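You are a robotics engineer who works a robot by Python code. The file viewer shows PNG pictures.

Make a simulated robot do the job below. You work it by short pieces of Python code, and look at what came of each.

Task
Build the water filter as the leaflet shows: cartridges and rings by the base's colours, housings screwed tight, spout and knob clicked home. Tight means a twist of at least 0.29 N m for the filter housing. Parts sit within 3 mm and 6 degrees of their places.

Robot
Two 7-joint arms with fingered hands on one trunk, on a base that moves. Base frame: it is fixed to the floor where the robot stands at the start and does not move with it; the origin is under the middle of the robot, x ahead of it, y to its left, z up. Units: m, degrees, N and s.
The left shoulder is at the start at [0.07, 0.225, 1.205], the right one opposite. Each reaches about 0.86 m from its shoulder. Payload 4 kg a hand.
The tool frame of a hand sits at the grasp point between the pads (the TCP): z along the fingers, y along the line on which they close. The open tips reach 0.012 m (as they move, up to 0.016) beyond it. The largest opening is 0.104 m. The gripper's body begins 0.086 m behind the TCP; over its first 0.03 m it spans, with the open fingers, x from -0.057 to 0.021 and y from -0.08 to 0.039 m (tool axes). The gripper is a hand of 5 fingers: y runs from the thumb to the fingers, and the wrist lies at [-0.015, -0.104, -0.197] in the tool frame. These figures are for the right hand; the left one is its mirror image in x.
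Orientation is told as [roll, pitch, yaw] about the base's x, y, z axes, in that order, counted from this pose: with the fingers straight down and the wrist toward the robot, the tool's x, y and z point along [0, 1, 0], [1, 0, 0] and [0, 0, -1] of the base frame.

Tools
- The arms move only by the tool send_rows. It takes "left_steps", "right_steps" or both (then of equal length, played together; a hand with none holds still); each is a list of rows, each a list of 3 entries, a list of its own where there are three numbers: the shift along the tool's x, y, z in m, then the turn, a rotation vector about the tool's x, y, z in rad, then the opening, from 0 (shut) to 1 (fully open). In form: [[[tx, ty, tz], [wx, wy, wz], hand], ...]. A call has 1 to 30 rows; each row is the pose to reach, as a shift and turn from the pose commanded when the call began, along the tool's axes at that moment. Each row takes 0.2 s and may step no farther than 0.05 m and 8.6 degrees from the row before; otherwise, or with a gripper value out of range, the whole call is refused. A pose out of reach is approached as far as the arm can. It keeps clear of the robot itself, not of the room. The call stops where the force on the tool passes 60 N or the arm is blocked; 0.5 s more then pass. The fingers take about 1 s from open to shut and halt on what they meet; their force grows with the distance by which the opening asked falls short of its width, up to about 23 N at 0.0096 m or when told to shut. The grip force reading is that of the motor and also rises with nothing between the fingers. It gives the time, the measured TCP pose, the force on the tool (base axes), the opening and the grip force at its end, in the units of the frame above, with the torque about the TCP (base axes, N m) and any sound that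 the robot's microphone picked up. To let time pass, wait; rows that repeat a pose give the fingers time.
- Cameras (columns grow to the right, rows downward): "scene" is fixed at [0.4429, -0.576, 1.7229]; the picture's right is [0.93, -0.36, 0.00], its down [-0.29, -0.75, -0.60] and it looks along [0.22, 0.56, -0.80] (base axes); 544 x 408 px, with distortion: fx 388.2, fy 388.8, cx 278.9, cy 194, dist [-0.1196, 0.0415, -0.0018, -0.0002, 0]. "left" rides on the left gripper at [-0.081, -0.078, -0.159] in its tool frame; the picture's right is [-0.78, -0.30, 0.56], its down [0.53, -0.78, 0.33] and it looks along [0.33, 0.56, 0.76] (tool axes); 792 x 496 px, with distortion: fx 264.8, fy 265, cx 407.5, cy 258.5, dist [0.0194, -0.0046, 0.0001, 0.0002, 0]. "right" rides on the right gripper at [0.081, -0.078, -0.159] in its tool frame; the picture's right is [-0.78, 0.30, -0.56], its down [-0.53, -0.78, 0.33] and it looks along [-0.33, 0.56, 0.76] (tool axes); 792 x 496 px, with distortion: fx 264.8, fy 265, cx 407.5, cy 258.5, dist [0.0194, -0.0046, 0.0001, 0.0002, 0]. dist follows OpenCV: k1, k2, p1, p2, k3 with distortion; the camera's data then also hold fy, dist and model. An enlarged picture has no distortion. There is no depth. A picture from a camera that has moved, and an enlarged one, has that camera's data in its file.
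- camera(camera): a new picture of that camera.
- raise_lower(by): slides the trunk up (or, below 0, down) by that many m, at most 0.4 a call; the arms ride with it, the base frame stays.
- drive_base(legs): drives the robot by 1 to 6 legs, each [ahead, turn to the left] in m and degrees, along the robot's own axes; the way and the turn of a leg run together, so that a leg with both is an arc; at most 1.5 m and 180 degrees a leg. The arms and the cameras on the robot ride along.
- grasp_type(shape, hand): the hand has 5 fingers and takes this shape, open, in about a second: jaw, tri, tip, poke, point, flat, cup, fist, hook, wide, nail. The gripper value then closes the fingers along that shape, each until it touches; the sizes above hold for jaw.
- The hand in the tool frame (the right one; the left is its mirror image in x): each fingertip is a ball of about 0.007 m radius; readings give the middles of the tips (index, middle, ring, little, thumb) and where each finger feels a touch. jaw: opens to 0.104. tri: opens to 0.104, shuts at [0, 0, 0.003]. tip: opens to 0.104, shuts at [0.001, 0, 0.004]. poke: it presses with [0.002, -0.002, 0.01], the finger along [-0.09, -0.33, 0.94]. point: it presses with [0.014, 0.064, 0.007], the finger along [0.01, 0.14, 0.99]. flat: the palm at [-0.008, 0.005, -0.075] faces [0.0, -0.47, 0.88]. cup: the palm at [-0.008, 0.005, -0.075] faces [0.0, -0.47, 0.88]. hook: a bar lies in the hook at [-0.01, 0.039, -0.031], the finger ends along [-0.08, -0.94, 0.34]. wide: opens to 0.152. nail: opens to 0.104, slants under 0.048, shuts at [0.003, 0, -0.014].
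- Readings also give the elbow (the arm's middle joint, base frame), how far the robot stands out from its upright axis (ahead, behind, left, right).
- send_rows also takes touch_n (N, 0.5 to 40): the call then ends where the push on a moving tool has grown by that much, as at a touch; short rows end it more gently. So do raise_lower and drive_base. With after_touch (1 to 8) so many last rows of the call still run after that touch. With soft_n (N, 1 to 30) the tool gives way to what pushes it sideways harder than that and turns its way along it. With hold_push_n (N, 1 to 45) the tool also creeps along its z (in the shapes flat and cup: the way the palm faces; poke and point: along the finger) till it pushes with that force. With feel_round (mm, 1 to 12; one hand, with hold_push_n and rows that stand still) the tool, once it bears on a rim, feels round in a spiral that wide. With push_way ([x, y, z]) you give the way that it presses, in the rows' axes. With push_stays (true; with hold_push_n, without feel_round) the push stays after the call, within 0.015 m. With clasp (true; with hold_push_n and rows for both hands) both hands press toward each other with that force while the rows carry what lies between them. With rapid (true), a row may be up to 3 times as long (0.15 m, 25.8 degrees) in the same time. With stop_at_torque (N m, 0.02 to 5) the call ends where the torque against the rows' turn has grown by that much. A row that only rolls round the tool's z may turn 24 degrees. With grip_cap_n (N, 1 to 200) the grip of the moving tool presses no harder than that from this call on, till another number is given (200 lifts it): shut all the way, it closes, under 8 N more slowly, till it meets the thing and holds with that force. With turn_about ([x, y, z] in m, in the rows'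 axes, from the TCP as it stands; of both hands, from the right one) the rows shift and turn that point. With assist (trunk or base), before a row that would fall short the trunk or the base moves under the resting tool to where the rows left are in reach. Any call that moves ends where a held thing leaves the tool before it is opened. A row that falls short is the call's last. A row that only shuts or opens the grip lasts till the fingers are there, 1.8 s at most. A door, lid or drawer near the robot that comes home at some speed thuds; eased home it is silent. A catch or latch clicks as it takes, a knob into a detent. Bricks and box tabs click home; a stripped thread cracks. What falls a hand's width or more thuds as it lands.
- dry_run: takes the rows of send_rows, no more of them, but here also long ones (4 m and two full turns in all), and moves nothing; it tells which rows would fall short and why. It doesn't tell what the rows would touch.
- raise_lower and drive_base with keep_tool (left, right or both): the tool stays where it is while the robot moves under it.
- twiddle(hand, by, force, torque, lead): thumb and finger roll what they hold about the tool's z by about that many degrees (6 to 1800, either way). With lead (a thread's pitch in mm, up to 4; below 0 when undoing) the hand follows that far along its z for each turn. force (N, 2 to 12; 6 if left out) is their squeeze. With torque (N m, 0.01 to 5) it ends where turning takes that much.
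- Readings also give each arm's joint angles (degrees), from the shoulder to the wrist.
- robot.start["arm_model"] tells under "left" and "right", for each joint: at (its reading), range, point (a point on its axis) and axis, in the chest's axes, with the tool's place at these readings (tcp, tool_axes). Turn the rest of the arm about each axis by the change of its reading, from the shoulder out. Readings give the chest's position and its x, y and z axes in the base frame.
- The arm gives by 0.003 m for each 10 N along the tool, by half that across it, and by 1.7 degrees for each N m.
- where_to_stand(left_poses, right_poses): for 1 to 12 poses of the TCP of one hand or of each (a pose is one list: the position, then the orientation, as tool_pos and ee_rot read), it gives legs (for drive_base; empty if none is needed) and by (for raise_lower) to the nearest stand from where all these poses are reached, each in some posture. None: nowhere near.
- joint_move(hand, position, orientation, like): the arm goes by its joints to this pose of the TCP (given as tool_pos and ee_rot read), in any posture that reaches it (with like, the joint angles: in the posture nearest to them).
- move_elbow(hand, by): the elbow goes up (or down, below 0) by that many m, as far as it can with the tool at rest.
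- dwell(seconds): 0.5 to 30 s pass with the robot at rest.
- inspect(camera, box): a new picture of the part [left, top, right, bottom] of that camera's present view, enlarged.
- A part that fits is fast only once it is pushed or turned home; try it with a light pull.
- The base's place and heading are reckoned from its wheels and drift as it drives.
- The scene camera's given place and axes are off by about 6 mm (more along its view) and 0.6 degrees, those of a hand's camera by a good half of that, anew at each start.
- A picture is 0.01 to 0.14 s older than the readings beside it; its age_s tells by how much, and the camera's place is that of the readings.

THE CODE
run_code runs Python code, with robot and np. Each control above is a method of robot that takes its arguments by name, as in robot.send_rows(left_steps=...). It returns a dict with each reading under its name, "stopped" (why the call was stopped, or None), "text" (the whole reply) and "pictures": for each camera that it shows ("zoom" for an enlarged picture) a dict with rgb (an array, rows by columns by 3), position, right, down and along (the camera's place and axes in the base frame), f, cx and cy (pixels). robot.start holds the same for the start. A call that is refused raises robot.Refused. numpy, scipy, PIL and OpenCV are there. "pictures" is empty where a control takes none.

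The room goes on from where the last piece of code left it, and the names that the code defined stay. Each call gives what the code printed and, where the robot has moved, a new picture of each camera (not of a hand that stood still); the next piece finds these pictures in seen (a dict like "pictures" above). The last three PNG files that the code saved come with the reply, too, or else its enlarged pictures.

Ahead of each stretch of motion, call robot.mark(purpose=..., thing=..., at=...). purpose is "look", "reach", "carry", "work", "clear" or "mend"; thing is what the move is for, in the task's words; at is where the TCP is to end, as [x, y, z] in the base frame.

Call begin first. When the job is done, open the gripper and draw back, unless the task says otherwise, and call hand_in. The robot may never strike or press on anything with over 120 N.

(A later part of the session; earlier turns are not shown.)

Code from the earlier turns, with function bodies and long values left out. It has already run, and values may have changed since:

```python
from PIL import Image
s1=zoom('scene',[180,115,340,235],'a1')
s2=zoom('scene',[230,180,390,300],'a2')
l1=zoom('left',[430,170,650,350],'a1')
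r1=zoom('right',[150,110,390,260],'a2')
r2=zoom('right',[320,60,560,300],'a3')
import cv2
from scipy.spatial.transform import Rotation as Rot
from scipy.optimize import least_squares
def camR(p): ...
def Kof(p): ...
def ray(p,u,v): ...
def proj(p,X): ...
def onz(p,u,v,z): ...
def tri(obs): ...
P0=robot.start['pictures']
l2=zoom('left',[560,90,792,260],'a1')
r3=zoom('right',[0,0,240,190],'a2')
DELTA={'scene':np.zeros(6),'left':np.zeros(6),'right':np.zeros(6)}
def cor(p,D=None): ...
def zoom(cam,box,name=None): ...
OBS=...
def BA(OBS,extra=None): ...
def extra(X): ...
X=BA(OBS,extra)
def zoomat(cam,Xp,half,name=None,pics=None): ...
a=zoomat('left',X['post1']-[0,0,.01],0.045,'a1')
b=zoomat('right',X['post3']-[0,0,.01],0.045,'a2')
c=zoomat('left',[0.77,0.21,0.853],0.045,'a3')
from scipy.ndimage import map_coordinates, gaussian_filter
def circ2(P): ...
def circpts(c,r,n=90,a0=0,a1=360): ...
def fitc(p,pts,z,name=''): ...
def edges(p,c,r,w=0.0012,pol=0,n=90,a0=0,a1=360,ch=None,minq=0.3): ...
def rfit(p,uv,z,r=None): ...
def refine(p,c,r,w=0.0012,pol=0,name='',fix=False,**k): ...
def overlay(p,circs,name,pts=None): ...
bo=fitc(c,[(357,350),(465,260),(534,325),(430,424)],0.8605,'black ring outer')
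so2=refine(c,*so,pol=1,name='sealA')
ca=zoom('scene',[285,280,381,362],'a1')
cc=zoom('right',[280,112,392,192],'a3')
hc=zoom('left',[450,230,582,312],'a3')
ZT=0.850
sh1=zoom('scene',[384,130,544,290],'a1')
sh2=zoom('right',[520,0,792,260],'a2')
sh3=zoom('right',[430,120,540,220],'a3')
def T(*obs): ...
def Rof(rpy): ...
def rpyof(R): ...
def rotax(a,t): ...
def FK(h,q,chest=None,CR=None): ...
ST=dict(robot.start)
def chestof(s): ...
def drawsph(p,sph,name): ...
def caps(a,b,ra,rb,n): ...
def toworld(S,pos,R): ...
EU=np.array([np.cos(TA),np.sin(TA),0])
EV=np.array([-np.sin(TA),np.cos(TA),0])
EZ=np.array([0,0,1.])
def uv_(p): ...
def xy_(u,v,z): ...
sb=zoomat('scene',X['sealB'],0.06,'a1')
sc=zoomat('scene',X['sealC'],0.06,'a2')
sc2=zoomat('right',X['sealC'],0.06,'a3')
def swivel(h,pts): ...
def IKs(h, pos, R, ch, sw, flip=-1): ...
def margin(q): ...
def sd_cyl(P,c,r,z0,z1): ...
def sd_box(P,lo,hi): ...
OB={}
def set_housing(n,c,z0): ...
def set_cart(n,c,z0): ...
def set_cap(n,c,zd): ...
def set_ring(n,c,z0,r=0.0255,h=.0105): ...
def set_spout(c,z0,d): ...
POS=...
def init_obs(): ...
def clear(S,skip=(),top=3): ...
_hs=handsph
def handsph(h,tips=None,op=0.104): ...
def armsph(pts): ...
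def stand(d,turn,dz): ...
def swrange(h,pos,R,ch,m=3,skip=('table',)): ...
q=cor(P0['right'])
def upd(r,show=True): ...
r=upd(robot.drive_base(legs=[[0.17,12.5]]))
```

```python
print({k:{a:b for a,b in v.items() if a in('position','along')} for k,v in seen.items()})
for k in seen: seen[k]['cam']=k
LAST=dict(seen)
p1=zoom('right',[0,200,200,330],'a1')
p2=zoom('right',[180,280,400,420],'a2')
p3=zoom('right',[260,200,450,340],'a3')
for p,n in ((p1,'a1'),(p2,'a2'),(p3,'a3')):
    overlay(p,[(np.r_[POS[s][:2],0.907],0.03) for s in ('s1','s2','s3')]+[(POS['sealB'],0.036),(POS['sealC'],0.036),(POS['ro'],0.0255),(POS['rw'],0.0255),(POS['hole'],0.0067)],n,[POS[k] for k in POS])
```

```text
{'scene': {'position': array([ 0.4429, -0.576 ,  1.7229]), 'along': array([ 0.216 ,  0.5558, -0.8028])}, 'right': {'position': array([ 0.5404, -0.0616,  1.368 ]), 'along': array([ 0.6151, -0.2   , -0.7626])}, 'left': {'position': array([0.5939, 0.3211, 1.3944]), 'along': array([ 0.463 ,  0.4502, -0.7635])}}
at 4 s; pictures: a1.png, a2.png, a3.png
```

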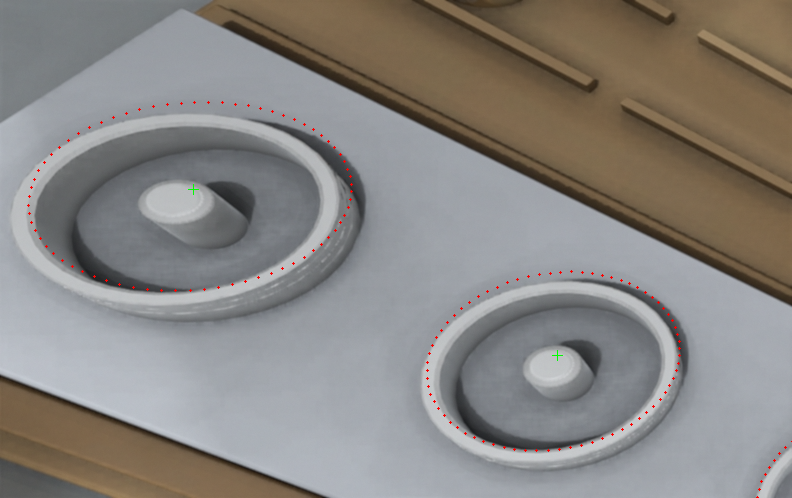

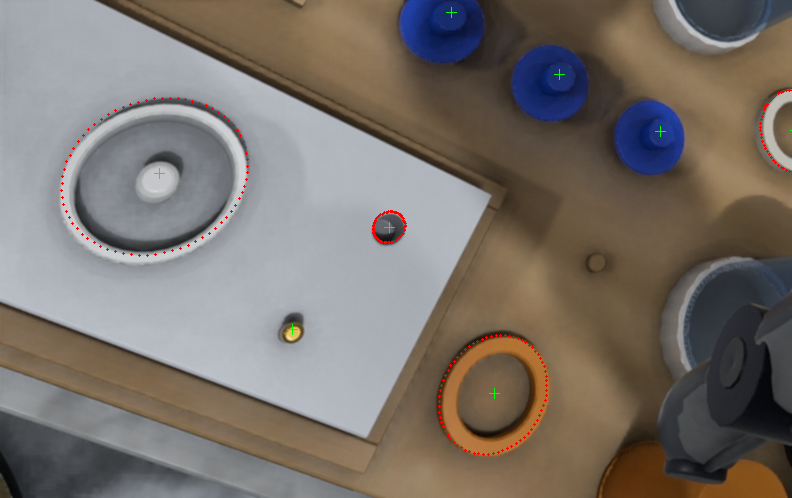

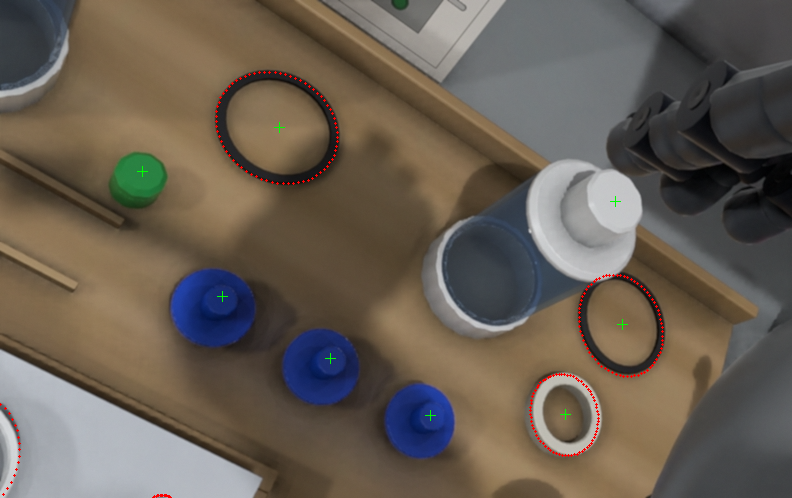

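```python
EP=np.zeros(4)   # old frame -> present frame: tx,ty,tz,yaw (about pivot)
PIV=np.array([0.7,-0.1,0])
SHOT={}
def shotkey(p): return (p['cam'],)+tuple(np.round(p['position'],4))+tuple(np.round(p['along'],4))
OLD={shotkey(P0['left']),shotkey(P0['right']),shotkey(P0['scene'])}
def pose_of(key,pos,R,D,E,S):
    d=D[key[0]]
    pos=pos+R@d[:3]; R=R@Rot.from_rotvec(d[3:]).as_matrix()
    if key in S:
        s=S[key]; pos=pos+s[:3]; R=Rot.from_rotvec(s[3:]).as_matrix()@R
    if key in OLD:
        Z=rotax(EZ,E[3]); pos=PIV+Z@(pos-PIV)+E[:3]; R=Z@R
    return pos,R
def cor(p,D=None):
    q=dict(p); pos,R=pose_of(shotkey(p),np.array(p['position']),camR(p),DELTA,EP,SHOT)
    q['position']=pos; q['right'],q['down'],q['along']=R[:,0],R[:,1],R[:,2]; return q
OB2=[]; CAMS={}; PT={}
def addobs(name,p,u,v,sig=0.0004):
    o,r=ray(p,u,v); k=shotkey(p); CAMS[k]=(np.array(p['position']),camR(p))
    global OB2
    OB2=[x for x in OB2 if not(x[0]==name and x[1]==k)]
    OB2.append((name,k,camR(p).T@r,sig))
for n in OBS:
    PT[n]=X[n].copy()
    for p,u,v in OBS[n]: addobs(n,p,u,v,0.0007)
SAME=[['post1','post2','post3'],['bc1','bc2','bc3','hole'],['cap1','cap2','cap3'],['h1','h2','h3'],['sealA','sealB','sealC'],['oring','wring','bring'],['n1','n2','n3'],['d1','d2','d3'],['orange','white','black']]
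COAX=[('post1','n1'),('post2','n2'),('post3','n3'),('cap1','d1'),('cap2','d2'),('cap3','d3')]
ZFIX={}
SIGS=np.array([.0003,.0003,.0003,.0007,.0007,.0007])
def BA2(verbose=True):
    global EP
    names=[n for n in PT if any(o[0]==n for o in OB2)]; cams=['scene','left','right']; shots=[k for k in CAMS if k[0]!='scene' and any(o[1]==k for o in OB2)]
    ni={n:i for i,n in enumerate(names)}
    x0=np.concatenate([DELTA[c] for c in cams]+[EP]+[SHOT.get(k,np.zeros(6)) for k in shots]+[PT[n] for n in names])
    sig={'scene':np.array([.004,.004,.008,.007,.007,.007]),'left':np.array([.002,.002,.003,.004,.004,.004])}; sig['right']=sig['left']
    grp={}
    for o in OB2: grp.setdefault(o[1],[]).append(o)
    G={k:(np.array([ni[o[0]] for o in L]),np.array([o[2] for o in L]),np.array([o[3] for o in L])) for k,L in grp.items()}
    o0=22+6*len(shots)
    def unpack(x): return {c:x[6*i:6*i+6] for i,c in enumerate(cams)},x[18:22],{k:x[22+6*i:28+6*i] for i,k in enumerate(shots)},x[o0:].reshape(-1,3)
    def obsres(x):
        D,E,S,Xs=unpack(x); out={}
        for k,(idx,N,sg) in G.items():
            pos,R=pose_of(k,*CAMS[k],D,E,S); Y=(Xs[idx]-pos)@R
            out[k]=Y-N*(Y*N).sum(1)[:,None]
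        return out
    def res(x):
        D,E,S,Xs=unpack(x)
        r=[D[c]/sig[c] for c in cams]+[E/np.array([.01,.01,.0005,.02])]+[S[k]/SIGS for k in shots]
        for k,e in obsres(x).items():
            e=e/G[k][2][:,None]; nn=np.linalg.norm(e,axis=1,keepdims=True)+1e-9
            r.append((e*np.sqrt(2*(np.sqrt(1+nn**2)-1))/nn).ravel())
        for g in SAME:
            zz=np.array([Xs[ni[n],2] for n in g if n in ni])
            if len(zz)>1: r.append((zz-zz.mean())/0.0002)
        for a_,b_ in COAX:
            if a_ in ni and b_ in ni: r.append((Xs[ni[a_],:2]-Xs[ni[b_],:2])/0.0002)
        for n,(z,s_) in ZFIX.items():
            if n in ni: r.append([(Xs[ni[n],2]-z)/s_])
        r.append(((Xs-x0[o0:].reshape(-1,3))/0.02).ravel())
        return np.concatenate(r)
    s=least_squares(res,x0,x_scale=0.001,method='trf',max_nfev=25,diff_step=None)
    D,E,S,Xs=unpack(s.x)
    DELTA.update({c:D[c].copy() for c in cams}); EP=E.copy(); SHOT.update({k:S[k].copy() for k in shots})
    for n in names: PT[n]=Xs[ni[n]].copy()
    if verbose:
        er={}
        for k,e in obsres(s.x).items():
            for i,ee in zip(G[k][0],e): er.setdefault(names[i],[]).append(round(float(np.linalg.norm(ee))*1000,1))
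        for n in names:
            if verbose is True or n in verbose: print(n,PT[n],er[n])
        print('cost',round(s.cost,1),'EP',EP); print(DELTA)
        print('shots',[(np.round(S[k]*1000,1).tolist()) for k in shots[-4:]])
for n,p,u,v in [('post1',p1,173,199),('post2',p1,550,364),('post3',p2,156,180),('hole',p2,389,228),('stem',p2,292,332),('peg',p2,597,263),('bc1',p2,490,193),('bc2',p2,366,437),('bc3',p1,181,9),('knob',p3,139,175),('cap1',p3,220,299),('cap2',p3,331,360),('cap3',p3,432,415),('h2',p3,616,201),('sealB',p3,277,127),('sealC',p3,621,325),('wring',p3,566,413),('oring',p2,495,394)]:
    addobs(n,p,u,v,0.0007)
BA2()
```

```text
post1 [0.5415 0.1633 0.9112] [0.4, 0.1, 1.0, 1.0]
post2 [0.5635 0.0669 0.9113] [0.3, 0.5, 0.3, 0.4]
post3 [ 0.5854 -0.0302  0.9112] [0.4, 0.3, 0.3, 0.2]
hole [ 0.6271 -0.1124  0.8876] [0.3, 0.2, 0.4]
stem [ 0.5733 -0.1092  0.9037] [0.4, 0.6, 0.1]
collar [0.6547 0.2217 0.8614] [0.5, 0.9, 0.7]
oring [ 0.6057 -0.2061  0.8599] [0.6, 1.2, 0.3]
peg [ 0.6831 -0.2112  0.8549] [0.4, 0.4, 0.0]
bc1 [ 0.6662 -0.1384  0.8876] [1.3, 0.5, 1.0]
bc2 [ 0.5608 -0.1628  0.8876] [0.6, 0.6, 0.2]
bc3 [0.5811 0.2276 0.8876] [0.4, 0.8, 0.3]
knob [0.7474 0.0096 0.8677] [0.4, 0.7, 1.0, 0.3]
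cap1 [ 0.7207 -0.0645  0.8828] [0.3, 0.2, 0.2, 0.1]
cap2 [ 0.7352 -0.1272  0.8827] [0.1, 0.6, 0.4]
cap3 [ 0.7499 -0.1898  0.8827] [0.4, 1.1, 0.6]
sealB [ 0.8324 -0.0171  0.8524] [0.9, 1.7, 0.8, 0.0]
sealC [ 0.9064 -0.2698  0.8524] [0.6, 1.7, 1.1]
h1 [0.7486 0.1099 1.0034] [0.7, 0.7]
h2 [ 0.8513 -0.1701  1.0035] [0.4, 0.6, 0.5]
h3 [ 0.6999 -0.295   1.0035] [0.2, 0.2]
wring [ 0.8208 -0.2664  0.86  ] [0.7, 0.5, 0.3]
cost 25.5 EP [-0.0017 -0.0001  0.0002  0.0055]
{'scene': array([ 0.0029, -0.0047, -0.0004,  0.0081, -0.0024,  0.0078]), 'left': array([-0.0005, -0.0002, -0.0021, -0.0005, -0.0035, -0.0015]), 'right': array([-0.0006,  0.0013,  0.0026, -0.0017,  0.0005,  0.0029])}
shots [[-0.0, -0.0, 0.0, 0.1, -0.1, 0.1], [-0.0, -0.0, 0.0, 0.0, -0.0, -0.1], [0.0, 0.0, -0.1, 0.0, 0.0, -0.0]]
at 4 s; pictures: none, as the robot has not moved
```

```python
def projf(q,Xw):
    Y=(Xw-q['position'])@np.array([q['right'],q['down'],q['along']]).T
    return np.stack([q['f']*Y[...,0]/Y[...,2]+q['cx'],q['f']*Y[...,1]/Y[...,2]+q['cy']],-1)
def contour(q,c,rings,n=120,Rm=None):
    # rings: (r, dz_top, dz_bot, kind[, sign]) kind 'o' outer silhouette,'i' hole silhouette,'t' top edge,'f' far half of top edge,'n' near half of bottom edge; sign: +1 brighter outside
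    t=np.linspace(0,2*np.pi,n,endpoint=False); N=np.c_[np.cos(t),np.sin(t),0*t]; ax=EZ
    if Rm is not None: N=N@Rm.T; ax=Rm[:,2]
    P=[];NN=[];I=[];SG=[]
    for j,rg in enumerate(rings):
        r,zt,zb,kind=rg[:4]; B=c+r*N; facing=((q['position']-B)*N).sum(1)>0
        dz=np.where(facing,zb,zt) if kind in 'on' else np.where(facing,zt,zb) if kind=='i' else np.full(n,zt)
        m=~facing if kind=='f' else facing if kind=='n' else np.ones(n,bool)
        P.append((B+dz[:,None]*ax)[m]);NN.append(N[m]);I.append(np.full(m.sum(),j));SG.append(np.full(m.sum(),rg[4] if len(rg)>4 else 0))
    return np.concatenate(P),np.concatenate(NN),np.concatenate(I),np.concatenate(SG)
def prep(p):
    if '_im' not in p:
        im=np.sqrt(p['rgb'].astype(np.float32)+4)*16; p['_im']=cv2.GaussianBlur(im,(0,0),1.0)
    return p['_im']
def samp(im,uv):
    sh=uv.shape[:-1]; uv=uv.reshape(-1,2)
    return np.stack([map_coordinates(im[...,k],[uv[:,1],uv[:,0]],order=1,mode='nearest') for k in range(3)],-1).reshape(sh+(3,))
def fitcont(p,c,rings,search=0.003,w=0.0008,Rm=None,mask=None,rsig=0.0003):
    q=cor(p); im=prep(p); H,W=im.shape[:2]; c=np.array(c,float)
    def grad(a,b,SG):
        g=samp(im,a)-samp(im,b); s=SG.reshape(SG.shape+(1,)*(g.ndim-1-SG.ndim))
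        return np.where(s==0,np.linalg.norm(g,axis=-1)/1.7,g.mean(-1)*s)
    P,N,I,SG=contour(q,c,rings,Rm=Rm)
    if search>0:
        g=np.arange(-search,search+1e-9,0.0004); Dg=np.array([[a,b,0] for a in g for b in g])
        PP=P[:,None]+Dg[None]; sc=np.minimum(grad(projf(q,PP+0.0005*N[:,None]),projf(q,PP-0.0005*N[:,None]),SG),30).sum(0)
        c=c+Dg[sc.argmax()]
    dr=np.zeros(len(rings))
    for it in range(3):
        P,N,I,SG=contour(q,c,rings,Rm=Rm); P=P+N*dr[I][:,None]
        s=np.linspace(-w,w,25); PP=P[:,None]+s[None,:,None]*N[:,None]
        G=grad(projf(q,PP+0.00015*N[:,None]),projf(q,PP-0.00015*N[:,None]),SG)
        k=G.argmax(1); gm=G.max(1); ww=np.clip(G-0.6*gm[:,None],0,None)*(np.abs(np.arange(25)[None]-k[:,None])<7)
        off=(ww*s).sum(1)/(ww.sum(1)+1e-9); uv=projf(q,P)
        ok=(k>0)&(k<24)&(gm>2.5)&(uv[:,0]>3)&(uv[:,1]>3)&(uv[:,0]<W-4)&(uv[:,1]<H-4)
        if mask is not None: ok&=mask(P,uv)
        if ok.sum()<12: return None
        wt=np.minimum(gm[ok]/10,1)
        f=lambda x:np.r_[wt*(N[ok][:,:2]@x[:2]+x[2:][I[ok]]-off[ok])/0.00012,(dr+x[2:])/rsig]
        sol=least_squares(f,np.zeros(2+len(rings)),loss='cauchy',x_scale=1e-4)
        c=c+np.r_[sol.x[:2],0]; dr=dr+sol.x[2:]
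    e=N[ok][:,:2]@sol.x[:2]+sol.x[2:][I[ok]]-off[ok]; inl=np.abs(e)<0.00025
    E=(P+off[:,None]*N)[ok][inl]
    return dict(c=c,dr=dr,inl=inl.sum()/len(P),sd=e[inl].std(),uv=projf(q,E),P=P,p=p)
SEAL=[(0.0362,0.0015,-0.0015,'o',1),(0.031,0.0015,-0.0015,'i',-1)]
CRING=[(0.0253,0.0045,-0.0045,'o'),(0.0183,0.0045,-0.0045,'i')]
NECK=[(0.0296,0,0,'t',-1),(0.0265,0,0,'t',1)]
FEAT={'sealA':SEAL,'sealB':SEAL,'sealC':SEAL,'oring':CRING,'wring':CRING,'bring':CRING,'n1':NECK,'n2':NECK,'n3':NECK,'hole':[(0.0067,0,0,'t',1)],
 'd1':[(0.0209,0.001,-0.001,'o')],'d2':[(0.0209,0.001,-0.001,'o')],'d3':[(0.0209,0.001,-0.001,'o')],'collar':[(0.0154,0.0045,-0.0045,'o'),(0.0066,0.005,0.005,'t')],
 'knob':[(0.0125,0.007,-0.009,'o')]}
for n in ('orange','white','black'): FEAT[n]=[(0.0243,0,0,'t'),(0.0086,0,0,'t')]
def toNow(p): return PIV+rotax(EZ,EP[3])@(np.array(p)-PIV)+EP[:3]
PT['sealA']=toNow(so2[0]); PT['bring']=toNow(bo[0])
for n in ('orange','white','black'): PT[n]=toNow(POS[n])
for i in '123': PT['n'+i]=np.r_[PT['post'+i][:2],0.9065]; PT['d'+i]=np.r_[PT['cap'+i][:2],0.867]
for n,z in dict(sealA=.8515,sealB=.8515,sealC=.8515,oring=.855,wring=.855,bring=.855,collar=.855,knob=.859).items(): PT[n][2]=z
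OB2=[o for o in OB2 if o[0] not in FEAT]
def sheet(results,name,cols=4,size=300):
    tiles=[]
    for lab,res in results:
        im=res['p']['rgb'].copy(); uv=projf(cor(res['p']),res['P'])
        lo=uv.min(0);hi=uv.max(0);cc=(lo+hi)/2;hs=(hi-lo).max()/2*1.2+5; k=size/(2*hs)
        M=np.array([[k,0,size/2-k*cc[0]],[0,k,size/2-k*cc[1]]]); t=cv2.warpAffine(im,M,(size,size),flags=cv2.INTER_AREA)
        for u,v in uv[::2]@M[:,:2].T+M[:,2]: cv2.circle(t,(int(round(u)),int(round(v))),0,(255,0,0),-1)
        for u,v in res['uv']@M[:,:2].T+M[:,2]: cv2.circle(t,(int(round(u)),int(round(v))),0,(0,255,0),-1)
        cv2.putText(t,lab,(3,14),0,0.45,(255,255,0),1); tiles.append(t)
    cols=min(cols,len(tiles))
    while len(tiles)%cols: tiles.append(np.zeros((size,size,3),np.uint8))
    Image.fromarray(np.vstack([np.hstack(tiles[i:i+cols]) for i in range(0,len(tiles),cols)])).save(name+'.png')
def meas(src,name,add=True,mininl=0.35,**k):
    p=zoomat(src,PT[name],max(FEAT[name][0][0]*1.35,0.02)) if isinstance(src,str) else src
    res=fitcont(p,PT[name],FEAT[name],**k)
    if res is None: print(name,p['cam'],'none'); return None
    good=res['inl']>=mininl
    print(name,p['cam'],'d(mm)',np.round((res['c']-PT[name])[:2]*1000,2),'dr',np.round(res['dr']*1000,2),'inl %.2f'%res['inl'],'' if good else 'REJECT')
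    if add and good:
        u,v=projf(cor(p),res['c']); addobs(name,p,u,v,0.0002 if res['inl']>0.6 else 0.00035)
    return (name+' '+p['cam'],res)
RS=[]
for p,ns in ((a,['n1']),(b,['n3']),(c,['sealA','bring']),(l1,['n2']),(l2,['n3','sealB','knob','d1']),(hc,['collar']),(cc,['d1','d2','d3','hole']),(r1,['oring']),(r3,['n2']),(sc2,['sealC','wring']),(r2,['sealB','knob'])):
    for n in ns: RS.append(meas(p,n))
sheet([x for x in RS if x],'a1',5,240)
RS=[]
for p,ns in ((s1,['n1','n2','n3','collar','knob']),(s2,['hole','d1','d2','d3','oring']),(sb,['sealB']),(sc,['sealC','wring']),(ca,['orange','white','black'])):
    for n in ns: RS.append(meas(p,n))
sheet([x for x in RS if x],'a2',5,240)
RS=[meas('right',n) for n in ('n1','n2','n3','hole','sealA','sealB','sealC','oring','wring','bring','collar','knob','d1','d2','d3','white','black')]+[meas('left',n) for n in ('sealA','bring','collar')]
sheet([x for x in RS if x],'a3',5,240)
```

```text
n1 left d(mm) [-0.66  0.62] dr [ 0.54 -0.34] inl 0.86 
n3 right d(mm) [ 0.49 -0.22] dr [ 0.58 -0.17] inl 0.81 
sealA left d(mm) [0.89 0.37] dr [ 0.24 -0.14] inl 0.99 
bring left d(mm) [0.77 0.48] dr [0.73 0.03] inl 0.81 
n2 left d(mm) [-0.51  0.34] dr [ 0.42 -0.26] inl 0.50 
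n3 left d(mm) [-0.23  0.85] dr [ 0.38 -0.29] inl 0.70 
sealB left d(mm) [0.9  0.52] dr [ 0.26 -0.09] inl 0.89 
knob left d(mm) [0.45 0.51] dr [0.6] inl 0.61 
d1 left d(mm) [-0.76  0.56] dr [0.16] inl 0.64 
collar left d(mm) [-0.48  0.45] dr [0.62 0.04] inl 0.68 
d1 right d(mm) [-0.   -1.02] dr [0.3] inl 0.62 
d2 right d(mm) [-0.01 -1.15] dr [0.32] inl 0.59 
d3 right d(mm) [-0.06 -1.43] dr [0.32] inl 0.57 
hole right d(mm) [-0.14 -0.46] dr [-0.08] inl 1.00 
oring right d(mm) [ 0.02 -1.31] dr [0.67 0.24] inl 0.71 
n2 right d(mm) [-0.16 -0.18] dr [ 0.45 -0.22] inl 0.76 
sealC right d(mm) [ 2.79 -0.78] dr [0.28 0.1 ] inl 0.94 
wring right d(mm) [ 2.9 -1.7] dr [0.55 0.8 ] inl 0.47 
sealB right d(mm) [ 2.09 -0.2 ] dr [0.07 0.29] inl 0.51 
knob right d(mm) [1.75 0.14] dr [0.43] inl 0.37 
n1 scene d(mm) [-1.21  1.44] dr [ 0.38 -0.23] inl 0.63 
n2 scene d(mm) [-0.83  0.68] dr [ 0.37 -0.16] inl 0.67 
n3 scene d(mm) [-0.25  0.71] dr [ 0.33 -0.22] inl 0.70 
collar scene d(mm) [-0.22 -0.12] dr [ 0.85 -0.87] inl 0.17 REJECT
knob scene d(mm) [0.32 0.36] dr [0.43] inl 0.62 
hole scene d(mm) [-0.55  0.6 ] dr [-0.09] inl 0.85 
d1 scene d(mm) [-0.35 -0.14] dr [-0.21] inl 0.82 
d2 scene d(mm) [-0.43 -0.36] dr [-0.13] inl 0.78 
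d3 scene d(mm) [-0.59 -0.55] dr [-0.16] inl 0.85 
oring scene d(mm) [-0.38 -0.74] dr [0.51 0.32] inl 0.68 
sealB scene d(mm) [ 1.1  -0.15] dr [0.31 0.01] inl 0.94 
sealC scene d(mm) [ 0.86 -0.19] dr [ 0.25 -0.09] inl 0.78 
wring scene d(mm) [-0.13 -0.56] dr [0.61 0.18] inl 0.62 
orange scene d(mm) [ 0.08 -0.77] dr [ 0.05 -0.78] inl 0.77 
white scene d(mm) [ 0.47 -0.98] dr [ 0.39 -0.81] inl 0.89 
black scene d(mm) [ 0.86 -0.78] dr [0.08 0.68] inl 0.70 
n1 right d(mm) [-0.65 -0.43] dr [ 0.51 -0.31] inl 0.89 
n2 right d(mm) [-0.31 -0.74] dr [ 0.52 -0.32] inl 0.89 
n3 right d(mm) [ 0.34 -0.22] dr [ 0.56 -0.35] inl 0.85 
hole right d(mm) [-0.02 -0.1 ] dr [-0.03] inl 0.93 
sealA right d(mm) [ 1.54 -0.33] dr [0.22 0.01] inl 0.83 
sealB right d(mm) [ 1.86 -0.56] dr [0.25 0.07] inl 0.98 
sealC right d(mm) [ 2.12 -0.29] dr [0.17 0.07] inl 0.89 
oring right d(mm) [ 0.27 -0.8 ] dr [0.51 0.18] inl 0.76 
wring right d(mm) [ 0.98 -1.  ] dr [0.86 0.16] inl 0.61 
bring right d(mm) [ 1.22 -0.36] dr [0.74 0.06] inl 0.84 
collar right d(mm) [ 0.15 -1.35] dr [0.4  0.02] inl 0.70 
knob right d(mm) [ 1.02 -0.48] dr [0.44] inl 0.77 
d1 right d(mm) [ 0.29 -0.77] dr [-0.07] inl 0.84 
d2 right d(mm) [ 0.2  -0.72] dr [-0.01] inl 0.82 
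d3 right d(mm) [ 0.08 -0.85] dr [0.02] inl 0.82 
white right d(mm) [0.94 0.01] dr [ 0.38 -0.09] inl 0.60 
black right d(mm) [1.08 0.02] dr [ 0.34 -0.4 ] inl 0.66 
sealA left d(mm) [4.16 4.17] dr [ 0.35 -0.1 ] inl 0.87 
bring left d(mm) [3.72 4.19] dr [0.56 0.2 ] inl 0.77 
collar left d(mm) [3.27 4.27] dr [-0.46  0.61] inl 0.58
at 4 s; pictures: a1.png, a2.png, a3.png
```

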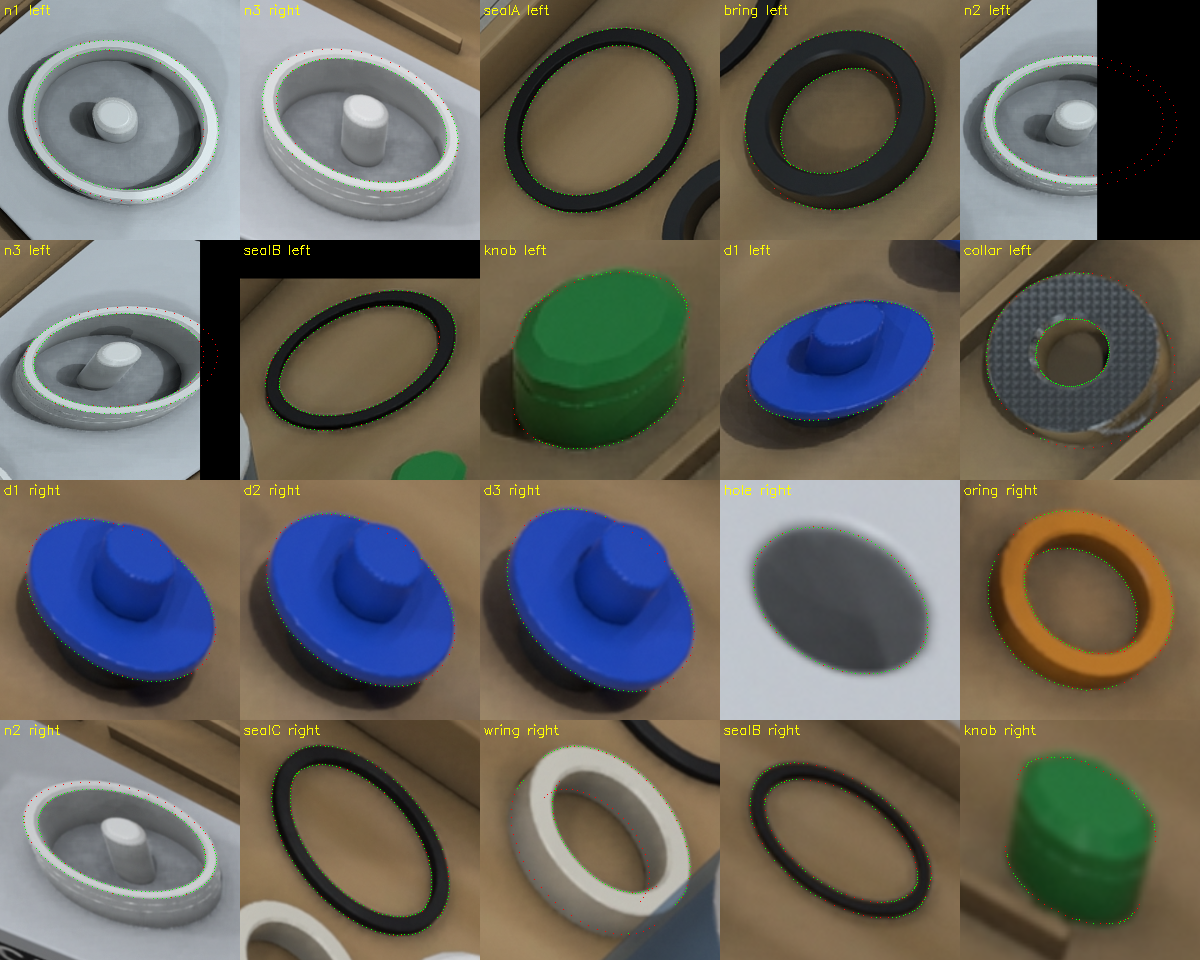

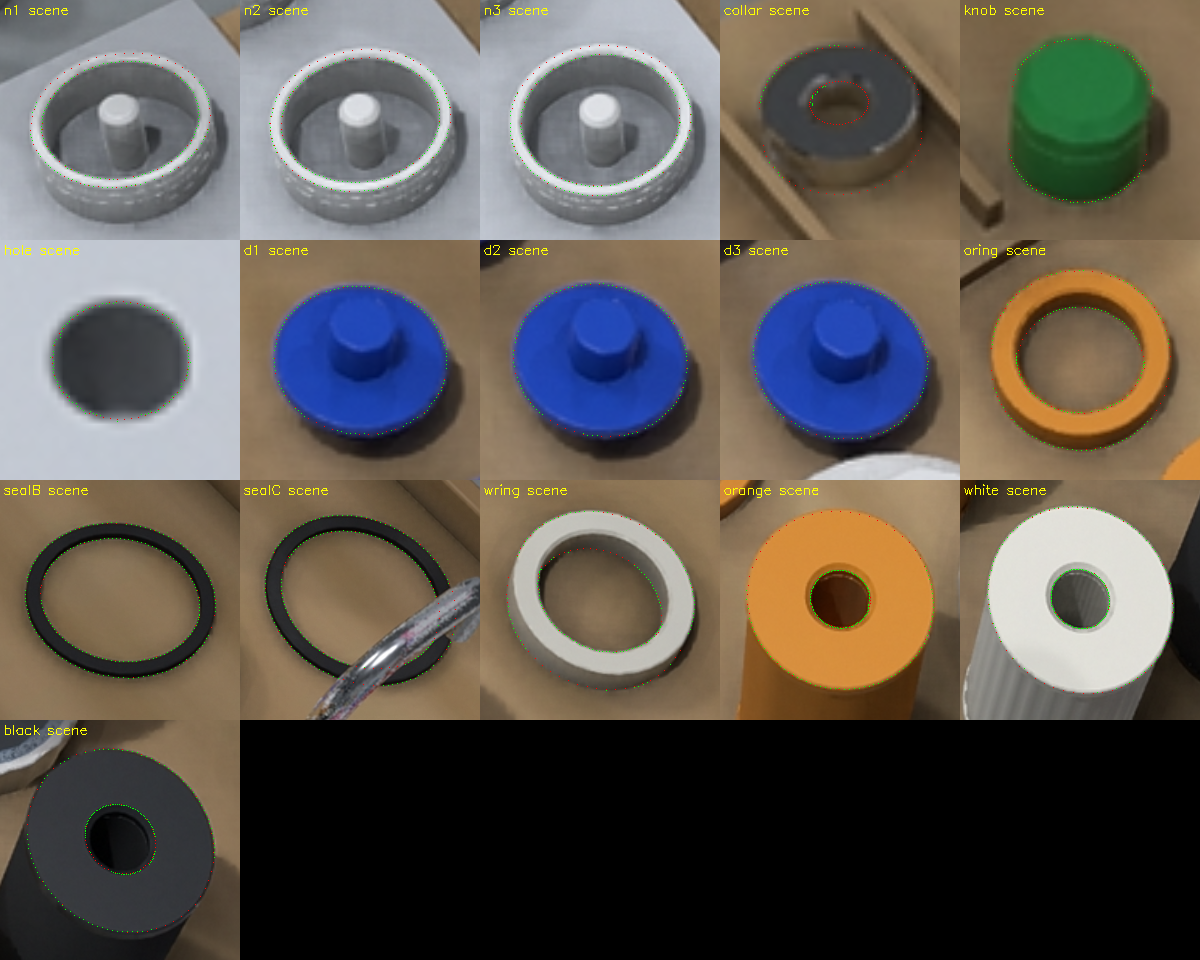

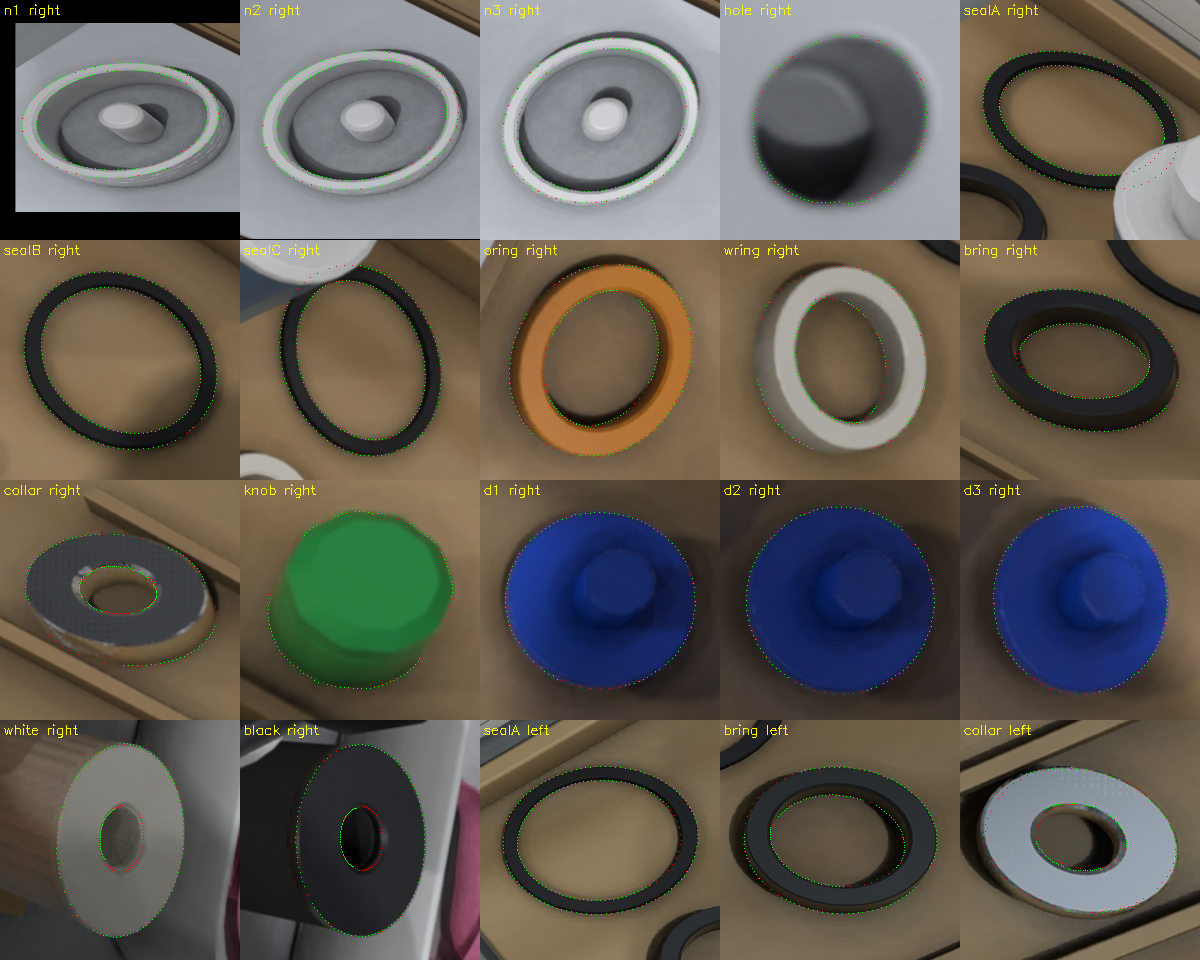

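```python
OB2=[o for o in OB2 if o[0]!='collar' or o[1][0]=='right']
NECK[:]=[(0.0301,0,0,'t',-1),(0.0262,0,0,'t',1)]
CRING[:]=[(0.026,0.0045,-0.0045,'o'),(0.0185,0.0045,-0.0045,'i')]
FEAT['collar']=[(0.0150,0.0,0.0,'t')]; PT['collar'][2]=0.860
OB2=[o for o in OB2 if o[0]!='collar']
for p,u,v in [(s1,238,124),(hc,360,251.5)]: addobs('collar',p,u,v,0.0005)
BA2(False)
RS=[meas('left',n) for n in ('sealA','bring','collar')]+[meas('right','collar'),meas(hc,'collar')]
BA2()
```

```text
sealA left d(mm) [0.07 0.16] dr [ 0.47 -0.  ] inl 0.85 
bring left d(mm) [ 0.03 -0.01] dr [-0.06  0.05] inl 0.77 
collar left d(mm) [-0.05  0.74] dr [0.37] inl 0.86 
collar right d(mm) [ 0.14 -0.79] dr [0.41] inl 0.64 
collar left d(mm) [-0.19  0.29] dr [0.49] inl 0.73 
post1 [0.5409 0.1646 0.9111] [1.8, 0.7, 1.8, 0.9]
post2 [0.5632 0.0678 0.9111] [1.2, 0.9, 0.4, 0.9]
post3 [ 0.5855 -0.029   0.9111] [1.2, 0.2, 0.2, 0.6]
hole [ 0.6269 -0.1109  0.8865] [0.1, 0.1, 0.0]
stem [ 0.5734 -0.1076  0.9021] [0.4, 0.2, 0.2]
collar [0.6556 0.2238 0.8572] [1.4, 0.0, 0.1, 0.2]
oring [ 0.6057 -0.2054  0.8533] [0.1, 0.1, 0.0]
peg [ 0.6834 -0.2097  0.8526] [0.7, 0.3, 0.4]
bc1 [ 0.6661 -0.1368  0.8864] [1.3, 0.1, 0.9]
bc2 [ 0.5608 -0.1613  0.8864] [0.7, 1.0, 0.1]
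bc3 [0.5815 0.229  0.8864] [0.7, 0.5, 0.7]
knob [0.7484 0.0109 0.8577] [0.1, 0.1, 0.4, 0.1]
cap1 [ 0.7209 -0.0635  0.8814] [0.5, 0.8, 0.8, 0.8]
cap2 [ 0.7354 -0.1263  0.8814] [0.5, 1.6, 0.2]
cap3 [ 0.7499 -0.1891  0.8814] [0.9, 1.8, 0.6]
sealB [ 0.8347 -0.0159  0.8494] [0.0, 0.0, 0.3, 0.1]
sealC [ 0.9086 -0.2689  0.8493] [0.1, 0.0, 0.0]
h1 [0.7497 0.111  1.0017] [0.3, 0.3]
h2 [ 0.8518 -0.1686  1.0017] [0.3, 0.3, 0.8]
h3 [ 0.7001 -0.2933  1.0017] [0.3, 0.3]
wring [ 0.8215 -0.266   0.8533] [0.1, 0.8, 0.0]
sealA [0.8029 0.2377 0.8493] [0.2, 0.0, 0.1]
bring [0.7281 0.2151 0.8533] [0.1, 0.0, 0.1]
orange [ 0.6115 -0.3022  0.9507] [0.0]
white [ 0.6244 -0.3832  0.9507] [0.0, 0.1]
black [ 0.6919 -0.3805  0.9507] [0.1, 0.1]
n1 [0.5408 0.1647 0.9061] [0.0, 0.1, 0.1]
d1 [ 0.7209 -0.0636  0.8653] [0.2, 0.1, 0.2, 0.1]
n2 [0.5631 0.0678 0.9061] [0.1, 0.1, 0.1, 0.1]
d2 [ 0.7354 -0.1264  0.8652] [0.1, 0.3, 0.0]
n3 [ 0.5855 -0.0289  0.9061] [0.1, 0.0, 0.1, 0.1]
d3 [ 0.7499 -0.1892  0.8652] [0.0, 0.3, 0.0]
cost 41.0 EP [-0.0008  0.0012 -0.      0.0046]
{'scene': array([ 0.0001, -0.0054, -0.0003,  0.0064, -0.0001,  0.007 ]), 'left': array([ 0.0001, -0.0009, -0.0038, -0.0049, -0.0031, -0.0013]), 'right': array([-0.0013,  0.0008,  0.0033, -0.003 , -0.0014,  0.0034])}
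shots [[0.2, 0.2, 0.1, 0.6, -0.7, 0.4], [-0.2, -0.2, -0.1, -0.5, 0.6, -0.1], [0.2, 0.2, 0.1, 0.7, -0.4, -0.0], [-0.2, -0.2, -0.1, -0.7, 0.6, -0.3]]
at 4 s; pictures: 070_zoom.png, 071_zoom.png, 072_zoom.png
```

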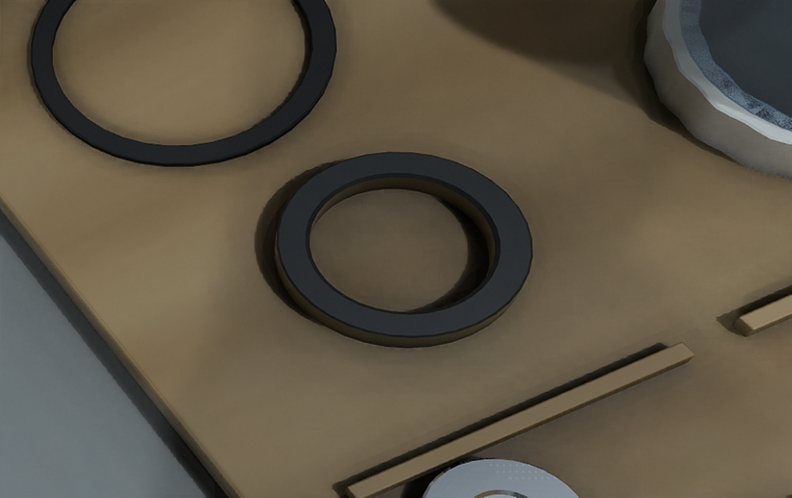

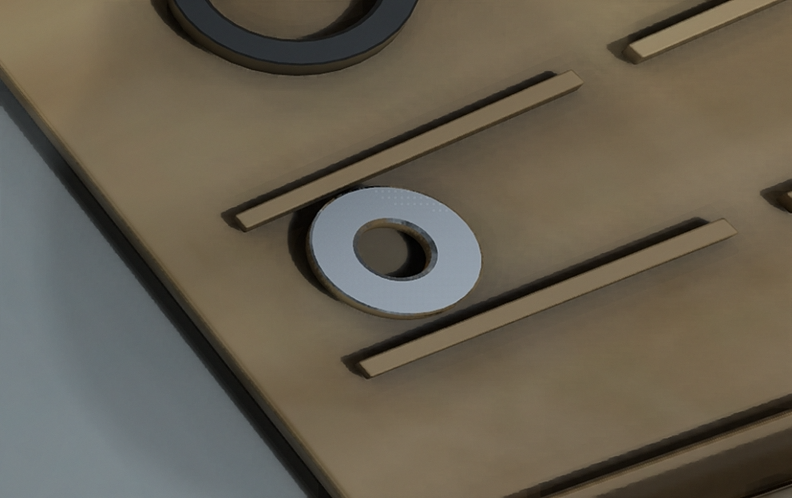

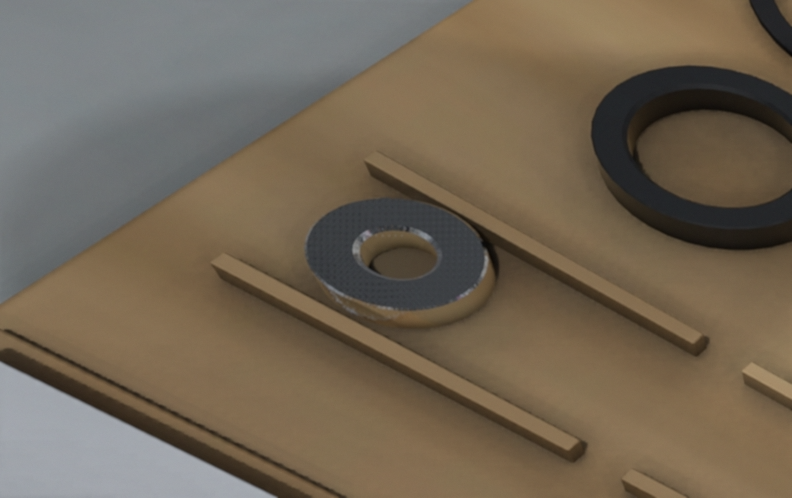

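```python
from scipy.interpolate import PchipInterpolator
TA=np.radians(13.0); EU=np.array([np.cos(TA),np.sin(TA),0]); EV=np.array([-np.sin(TA),np.cos(TA),0]); ZT=0.848; ZB=0.8865; ZN=0.9062
POS['spout']=toNow(POS['spout'])
for k,n in dict(s1='n1',s2='n2',s3='n3',hole='hole',stem='stem',sealA='sealA',sealB='sealB',sealC='sealC',orange='orange',white='white',black='black',cap1='d1',cap2='d2',cap3='d3',h1='h1',h2='h2',h3='h3',rb='bring',rw='wring',ro='oring',knob='knob',collar='collar').items(): POS[k]=PT[n].copy(); print(k,uv_(POS[k]))
init_obs()
print(uv_(PT['bc1']),uv_(PT['bc2']),uv_(PT['bc3']))
print('wall',uv_(onz(cor(c),87,285,ZT)),uv_(onz(cor(sh3),213,207,ZT)),'shelf',uv_(T((sh1,297,250),(sh2,416,148))[0]),uv_(onz(cor(sh1),112,76,1.223)),'spout',uv_(POS['spout']))
OB['base']=[('b',[0.510,-0.284,0.848],[0.618,0.093,ZB])]
OB['wall']=[('b',[0.879,-0.562,0.84],[0.892,0.11,0.877])]
OB['shelf']=[('b',[0.74,-1.3,1.195],[1.1,-0.404,1.23])]
OB['table']=[('b',[0.472,-1.3,0.80],[1.15,0.25,ZT-0.0003])]
CMD={h:(np.array(ST[h+'_tool_pos']),Rof(ST[h+'_ee_rot'])) for h in ('left','right')}; OPEN={'left':1.0,'right':1.0}
HELD={'left':None,'right':None}
def meas_pose(h): return np.array(ST[h+'_tool_pos']),Rof(ST[h+'_ee_rot'])
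def resync(h): CMD[h]=meas_pose(h)
def asR(r): 
    return Rof([0,0,r]) if np.isscalar(r) else (Rof(r) if np.ndim(r)==1 else r)
def path(h,wps,v=0.034,w=7.0,start=None,ease=True):
    p0,R0_=start or CMD[h]
    Ps=[p0];Rs=[R0_];Os=[OPEN[h]]
    for wp in wps:
        Ps.append(np.array(wp[0],float));Rs.append(Rs[-1] if len(wp)<2 or wp[1] is None else asR(wp[1]));Os.append(Os[-1] if len(wp)<3 or wp[2] is None else wp[2])
    E=np.array([rpyof(R) for R in Rs]); E[:,2]=np.degrees(np.unwrap(np.radians(E[:,2])))
    Y=np.c_[np.array(Ps),E,Os]
    dt=np.maximum.reduce([np.linalg.norm(np.diff(Y[:,:3],axis=0),axis=1)/v,np.linalg.norm(np.diff(E,axis=0),axis=1)/w,np.abs(np.diff(Y[:,6]))/0.25,np.full(len(Y)-1,0.3)])
    t=np.r_[0,np.cumsum(dt)]; f=PchipInterpolator(t,Y); tt=np.linspace(0,t[-1],400); YY=f(tt)
    ds=np.maximum.reduce([np.linalg.norm(np.diff(YY[:,:3],axis=0),axis=1)/v,np.linalg.norm(np.diff(YY[:,3:6],axis=0),axis=1)/w,np.abs(np.diff(YY[:,6]))/0.25])+1e-9
    s=np.r_[0,np.cumsum(ds)]; L=s[-1]
    n=max(1,int(np.ceil(L+(1.6 if ease and L>1 else 0))))
    wt=np.ones(n)
    if ease and n>=4: wt[0]=0.5;wt[-1]=0.3;wt[-2]=0.7
    ss=np.cumsum(wt)/wt.sum()*L
    return [(y[:3],Rof(y[3:6]),float(np.clip(y[6],0,1))) for y in f(np.interp(ss,s,tt))]
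def torows(h,poses,start=None):
    p0,R0_=start or CMD[h]
    return [[(R0_.T@(p-p0)).tolist(),Rot.from_matrix(R0_.T@R).as_rotvec().tolist(),o] for p,R,o in poses]
def cursw(h): return swivel(h,FK(h,ST[h+'_joint angles'],*chestof(ST))[2])
def check(h,poses,skip=(),sw=None,tips=None,dry=True):
    sw=cursw(h) if sw is None else sw; worst={}
    o='left' if h=='right' else 'right'
    SO=np.r_[toworld(handsph(o,ST[o+'_fingertips']),*meas_pose(o)),armsph(FK(o,ST[o+'_joint angles'],*chestof(ST))[2])]
    prev=CMD[h][0]
    for i,(p,R,op) in enumerate(poses):
      for pp in ((prev+p)/2,p):
        S=toworld(handsph(h,tips,op*0.104),pp,R); L=[('hand',S)]
        q=IKs(h,pp,R,chestof(ST),sw)
        if q is not None: L.append(('arm',armsph(FK(h,q,*chestof(ST))[2])))
        if HELD[h] is not None: L.append(('held',toworld(HELD[h],pp,R)))
        for lab,S in L:
            cl=clear(S,skip,top=3)+[(round(float((np.linalg.norm(S[:,None,:3]-SO[None,:,:3],axis=2)-S[:,3:4]-SO[None,:,3]).min()),4),'otherarm',0)]
            for d,n,j in cl:
                if d<worst.get((lab,n),(9,))[0]: worst[(lab,n)]=(d,i,j)
      prev=p
    print(len(poses),'rows; clearance:',[(k[0],k[1])+v for k,v in sorted(worst.items(),key=lambda x:x[1])[:6]])
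    q=IKs(h,poses[-1][0],poses[-1][1],chestof(ST),sw); print('end q',None if q is None else q.round(0))
    if dry:
        idx=list(range(len(poses))) if len(poses)<=30 else np.linspace(0,len(poses)-1,30).round().astype(int)
        print('dry:',robot.dry_run(**{h+'_steps':torows(h,[poses[i] for i in idx])})['text'])
def brief(r,h):
    ks=('t',h+'_tool_pos',h+'_ee_rot',h+'_force',h+'_wrist_torque',h+'_opening',h+'_gripper_force',h+'_joint angles',h+'_elbow')
    std=set(robot.start.keys())
    print(' | '.join('%s %s'%(k.replace(h+'_',''),r[k]) for k in ks if k in r))
    for line in r['text'].split('\n'):
        k=line.split(':')[0]
        if k not in std or k=='stopped': print('   >',line)
def send(h,poses,quiet=False,**kw):
    r=None
    for i in range(0,len(poses),30):
        part=poses[i:i+30]
        r=robot.send_rows(**{h+'_steps':torows(h,part)},**kw); upd(r,False)
        OPEN[h]=part[-1][2]
        if r['stopped'] or any(k in kw for k in ('hold_push_n','soft_n')):
            resync(h)
            if r['stopped']: print('STOPPED:',r['stopped']); break
        else: CMD[h]=(part[-1][0].copy(),part[-1][1].copy())
    if not quiet: brief(r,h); print('   cmd',CMD[h][0],rpyof(CMD[h][1]).round(2))
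    return r
def snap(*cams):
    for c_ in cams:
        p=robot.camera(camera=c_)['pictures'][c_]; p['cam']=c_; LAST[c_]=p
def tipsw(h):
    p,R=meas_pose(h); return p+np.array(ST[h+'_fingertips'])@R.T
for psi in (-70,-60,-50,-40,-30,-20):
    R=Rof([0,0,13+psi]); p=POS['sealA']-0.0337*R[:,1]; p[2]=0.855
    print(psi,clear(toworld(handsph('left',op=0.018),p,R),skip=('table',)),swrange('left',p,R,chestof(ST))[2:9:3])
```

```text
s1 [0.5639 0.0388 0.9061]
s2 [ 0.564  -0.0606  0.9061]
s3 [ 0.564  -0.1599  0.9061]
hole [ 0.5859 -0.2491  0.8865]
stem [ 0.5345 -0.2338  0.9021]
sealA [0.8358 0.051  0.8493]
sealB [ 0.8097 -0.2033  0.8494]
sealC [ 0.8248 -0.4664  0.8493]
orange [ 0.5279 -0.432   0.9507]
white [ 0.5222 -0.5139  0.9507]
black [ 0.5885 -0.5264  0.9507]
cap1 [ 0.6881 -0.2242  0.8653]
cap2 [ 0.6882 -0.2886  0.8652]
cap3 [ 0.6881 -0.353   0.8652]
h1 [ 0.7554 -0.0605  1.0017]
h2 [ 0.792  -0.3559  1.0017]
h3 [ 0.6162 -0.4432  1.0017]
rb [0.7578 0.0458 0.8533]
rw [ 0.7406 -0.444   0.8533]
ro [ 0.544  -0.3364  0.8533]
knob [ 0.7317 -0.1578  0.8577]
collar [0.6891 0.0706 0.8572]
[ 0.6183 -0.2832  0.8864] [ 0.5101 -0.2833  0.8864] [0.6181 0.0923 0.8864]
wall [0.8762 0.1107 0.848 ] [ 0.8763 -0.5589  0.848 ] shelf [ 0.7442 -0.5733  1.209 ] [ 0.7443 -0.4053  1.223 ] spout [ 0.6874 -0.5206  0.85  ]
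-70 [(0.0002, 'wall', 45), (0.0232, 'leaflet', 46), (0.0357, 'rb', 25)] [(20, (0.1464, 'leaflet')), (50, (0.1464, 'leaflet')), (80, (0.1464, 'leaflet'))]
-60 [(0.0037, 'wall', 45), (0.0279, 'leaflet', 45), (0.0328, 'rb', 25)] [(20, (0.1616, 'table')), (50, (0.1616, 'table')), (80, (0.1616, 'table'))]
-50 [(0.0088, 'wall', 45), (0.0298, 'rb', 53), (0.0329, 'leaflet', 45)] [(20, (0.1507, 'cup')), (50, (0.1616, 'table')), (80, (0.1616, 'table'))]
-40 [(0.0139, 'wall', 44), (0.0209, 'rb', 53), (0.0376, 'leaflet', 44)] [(20, (0.1424, 'cup')), (50, (0.1514, 'h1')), (80, (0.1514, 'h1'))]
-30 [(0.0118, 'rb', 52), (0.0187, 'wall', 44), (0.0427, 'leaflet', 44)] [(20, (0.1361, 'base')), (50, (0.1367, 'h1')), (80, (0.1367, 'h1'))]
-20 [(0.0041, 'rb', 52), (0.022, 'wall', 36), (0.0462, 'leaflet', 36)] [(20, (0.1209, 'h1')), (50, (0.121, 'h1')), (80, (0.121, 'h1'))]
at 4 s; pictures: none, as the robot has not moved
```

```python
OB['wall']=[('b',[0.876,-0.562,0.84],[0.89,0.11,0.877])]
RA=Rof([0,0,-22]); gA=POS['sealA']-0.0337*RA[:,1]
robot.mark(purpose='reach',thing='seal ring (left)',at=[gA[0],gA[1],0.845])
r=upd(robot.grasp_type(shape='nail',hand='left'),False); brief(r,'left'); print(r['left_fingertips'])
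ps=path('left',[([gA[0]-0.02,gA[1]+0.03,1.0],-18,0.3),([gA[0],gA[1],0.885],-22,0.155)])
check('left',ps)
```

```text
t 4.8 | tool_pos [0.6486, 0.4161, 1.2382] | ee_rot [-0.1, 0.0, 13.3] | force [-0.1, -1.3, 0.5] | wrist_torque [0.02, -0.04, 0.02] | opening 0.0976 | gripper_force 0.1 | joint angles [57.4, 36.9, -19.8, 107.4, 43.8, -110.9, 27.9] | elbow [0.3637, 0.4946, 1.1972]
[[-0.0007, 0.0581, 0.0024], [0.0085, -0.0026, -0.0461], [0.0252, -0.0061, -0.0522], [0.0366, -0.0095, -0.0571], [0.0003, -0.0587, 0.0012]]
14 rows; clearance: [('hand', 'table', 0.0253, 13, 32), ('hand', 'rb', 0.0268, 13, 53), ('hand', 'wall', 0.0295, 13, 38), ('hand', 'h1', 0.1018, 10, 23), ('hand', 'leaflet', 0.113, 9, 39), ('arm', 'h1', 0.1587, 13, 14)]
end q [ 40.  14. -39.  65.  39. -55. -10.]
dry: every row is in reach
left fingertips at the last pose, as now bent (base frame): [[0.823, 0.228, 0.885], [0.77, 0.259, 0.934], [0.772, 0.275, 0.942], [0.774, 0.286, 0.948], [0.714, 0.272, 0.885]]
at 5 s; pictures: scene, left
```

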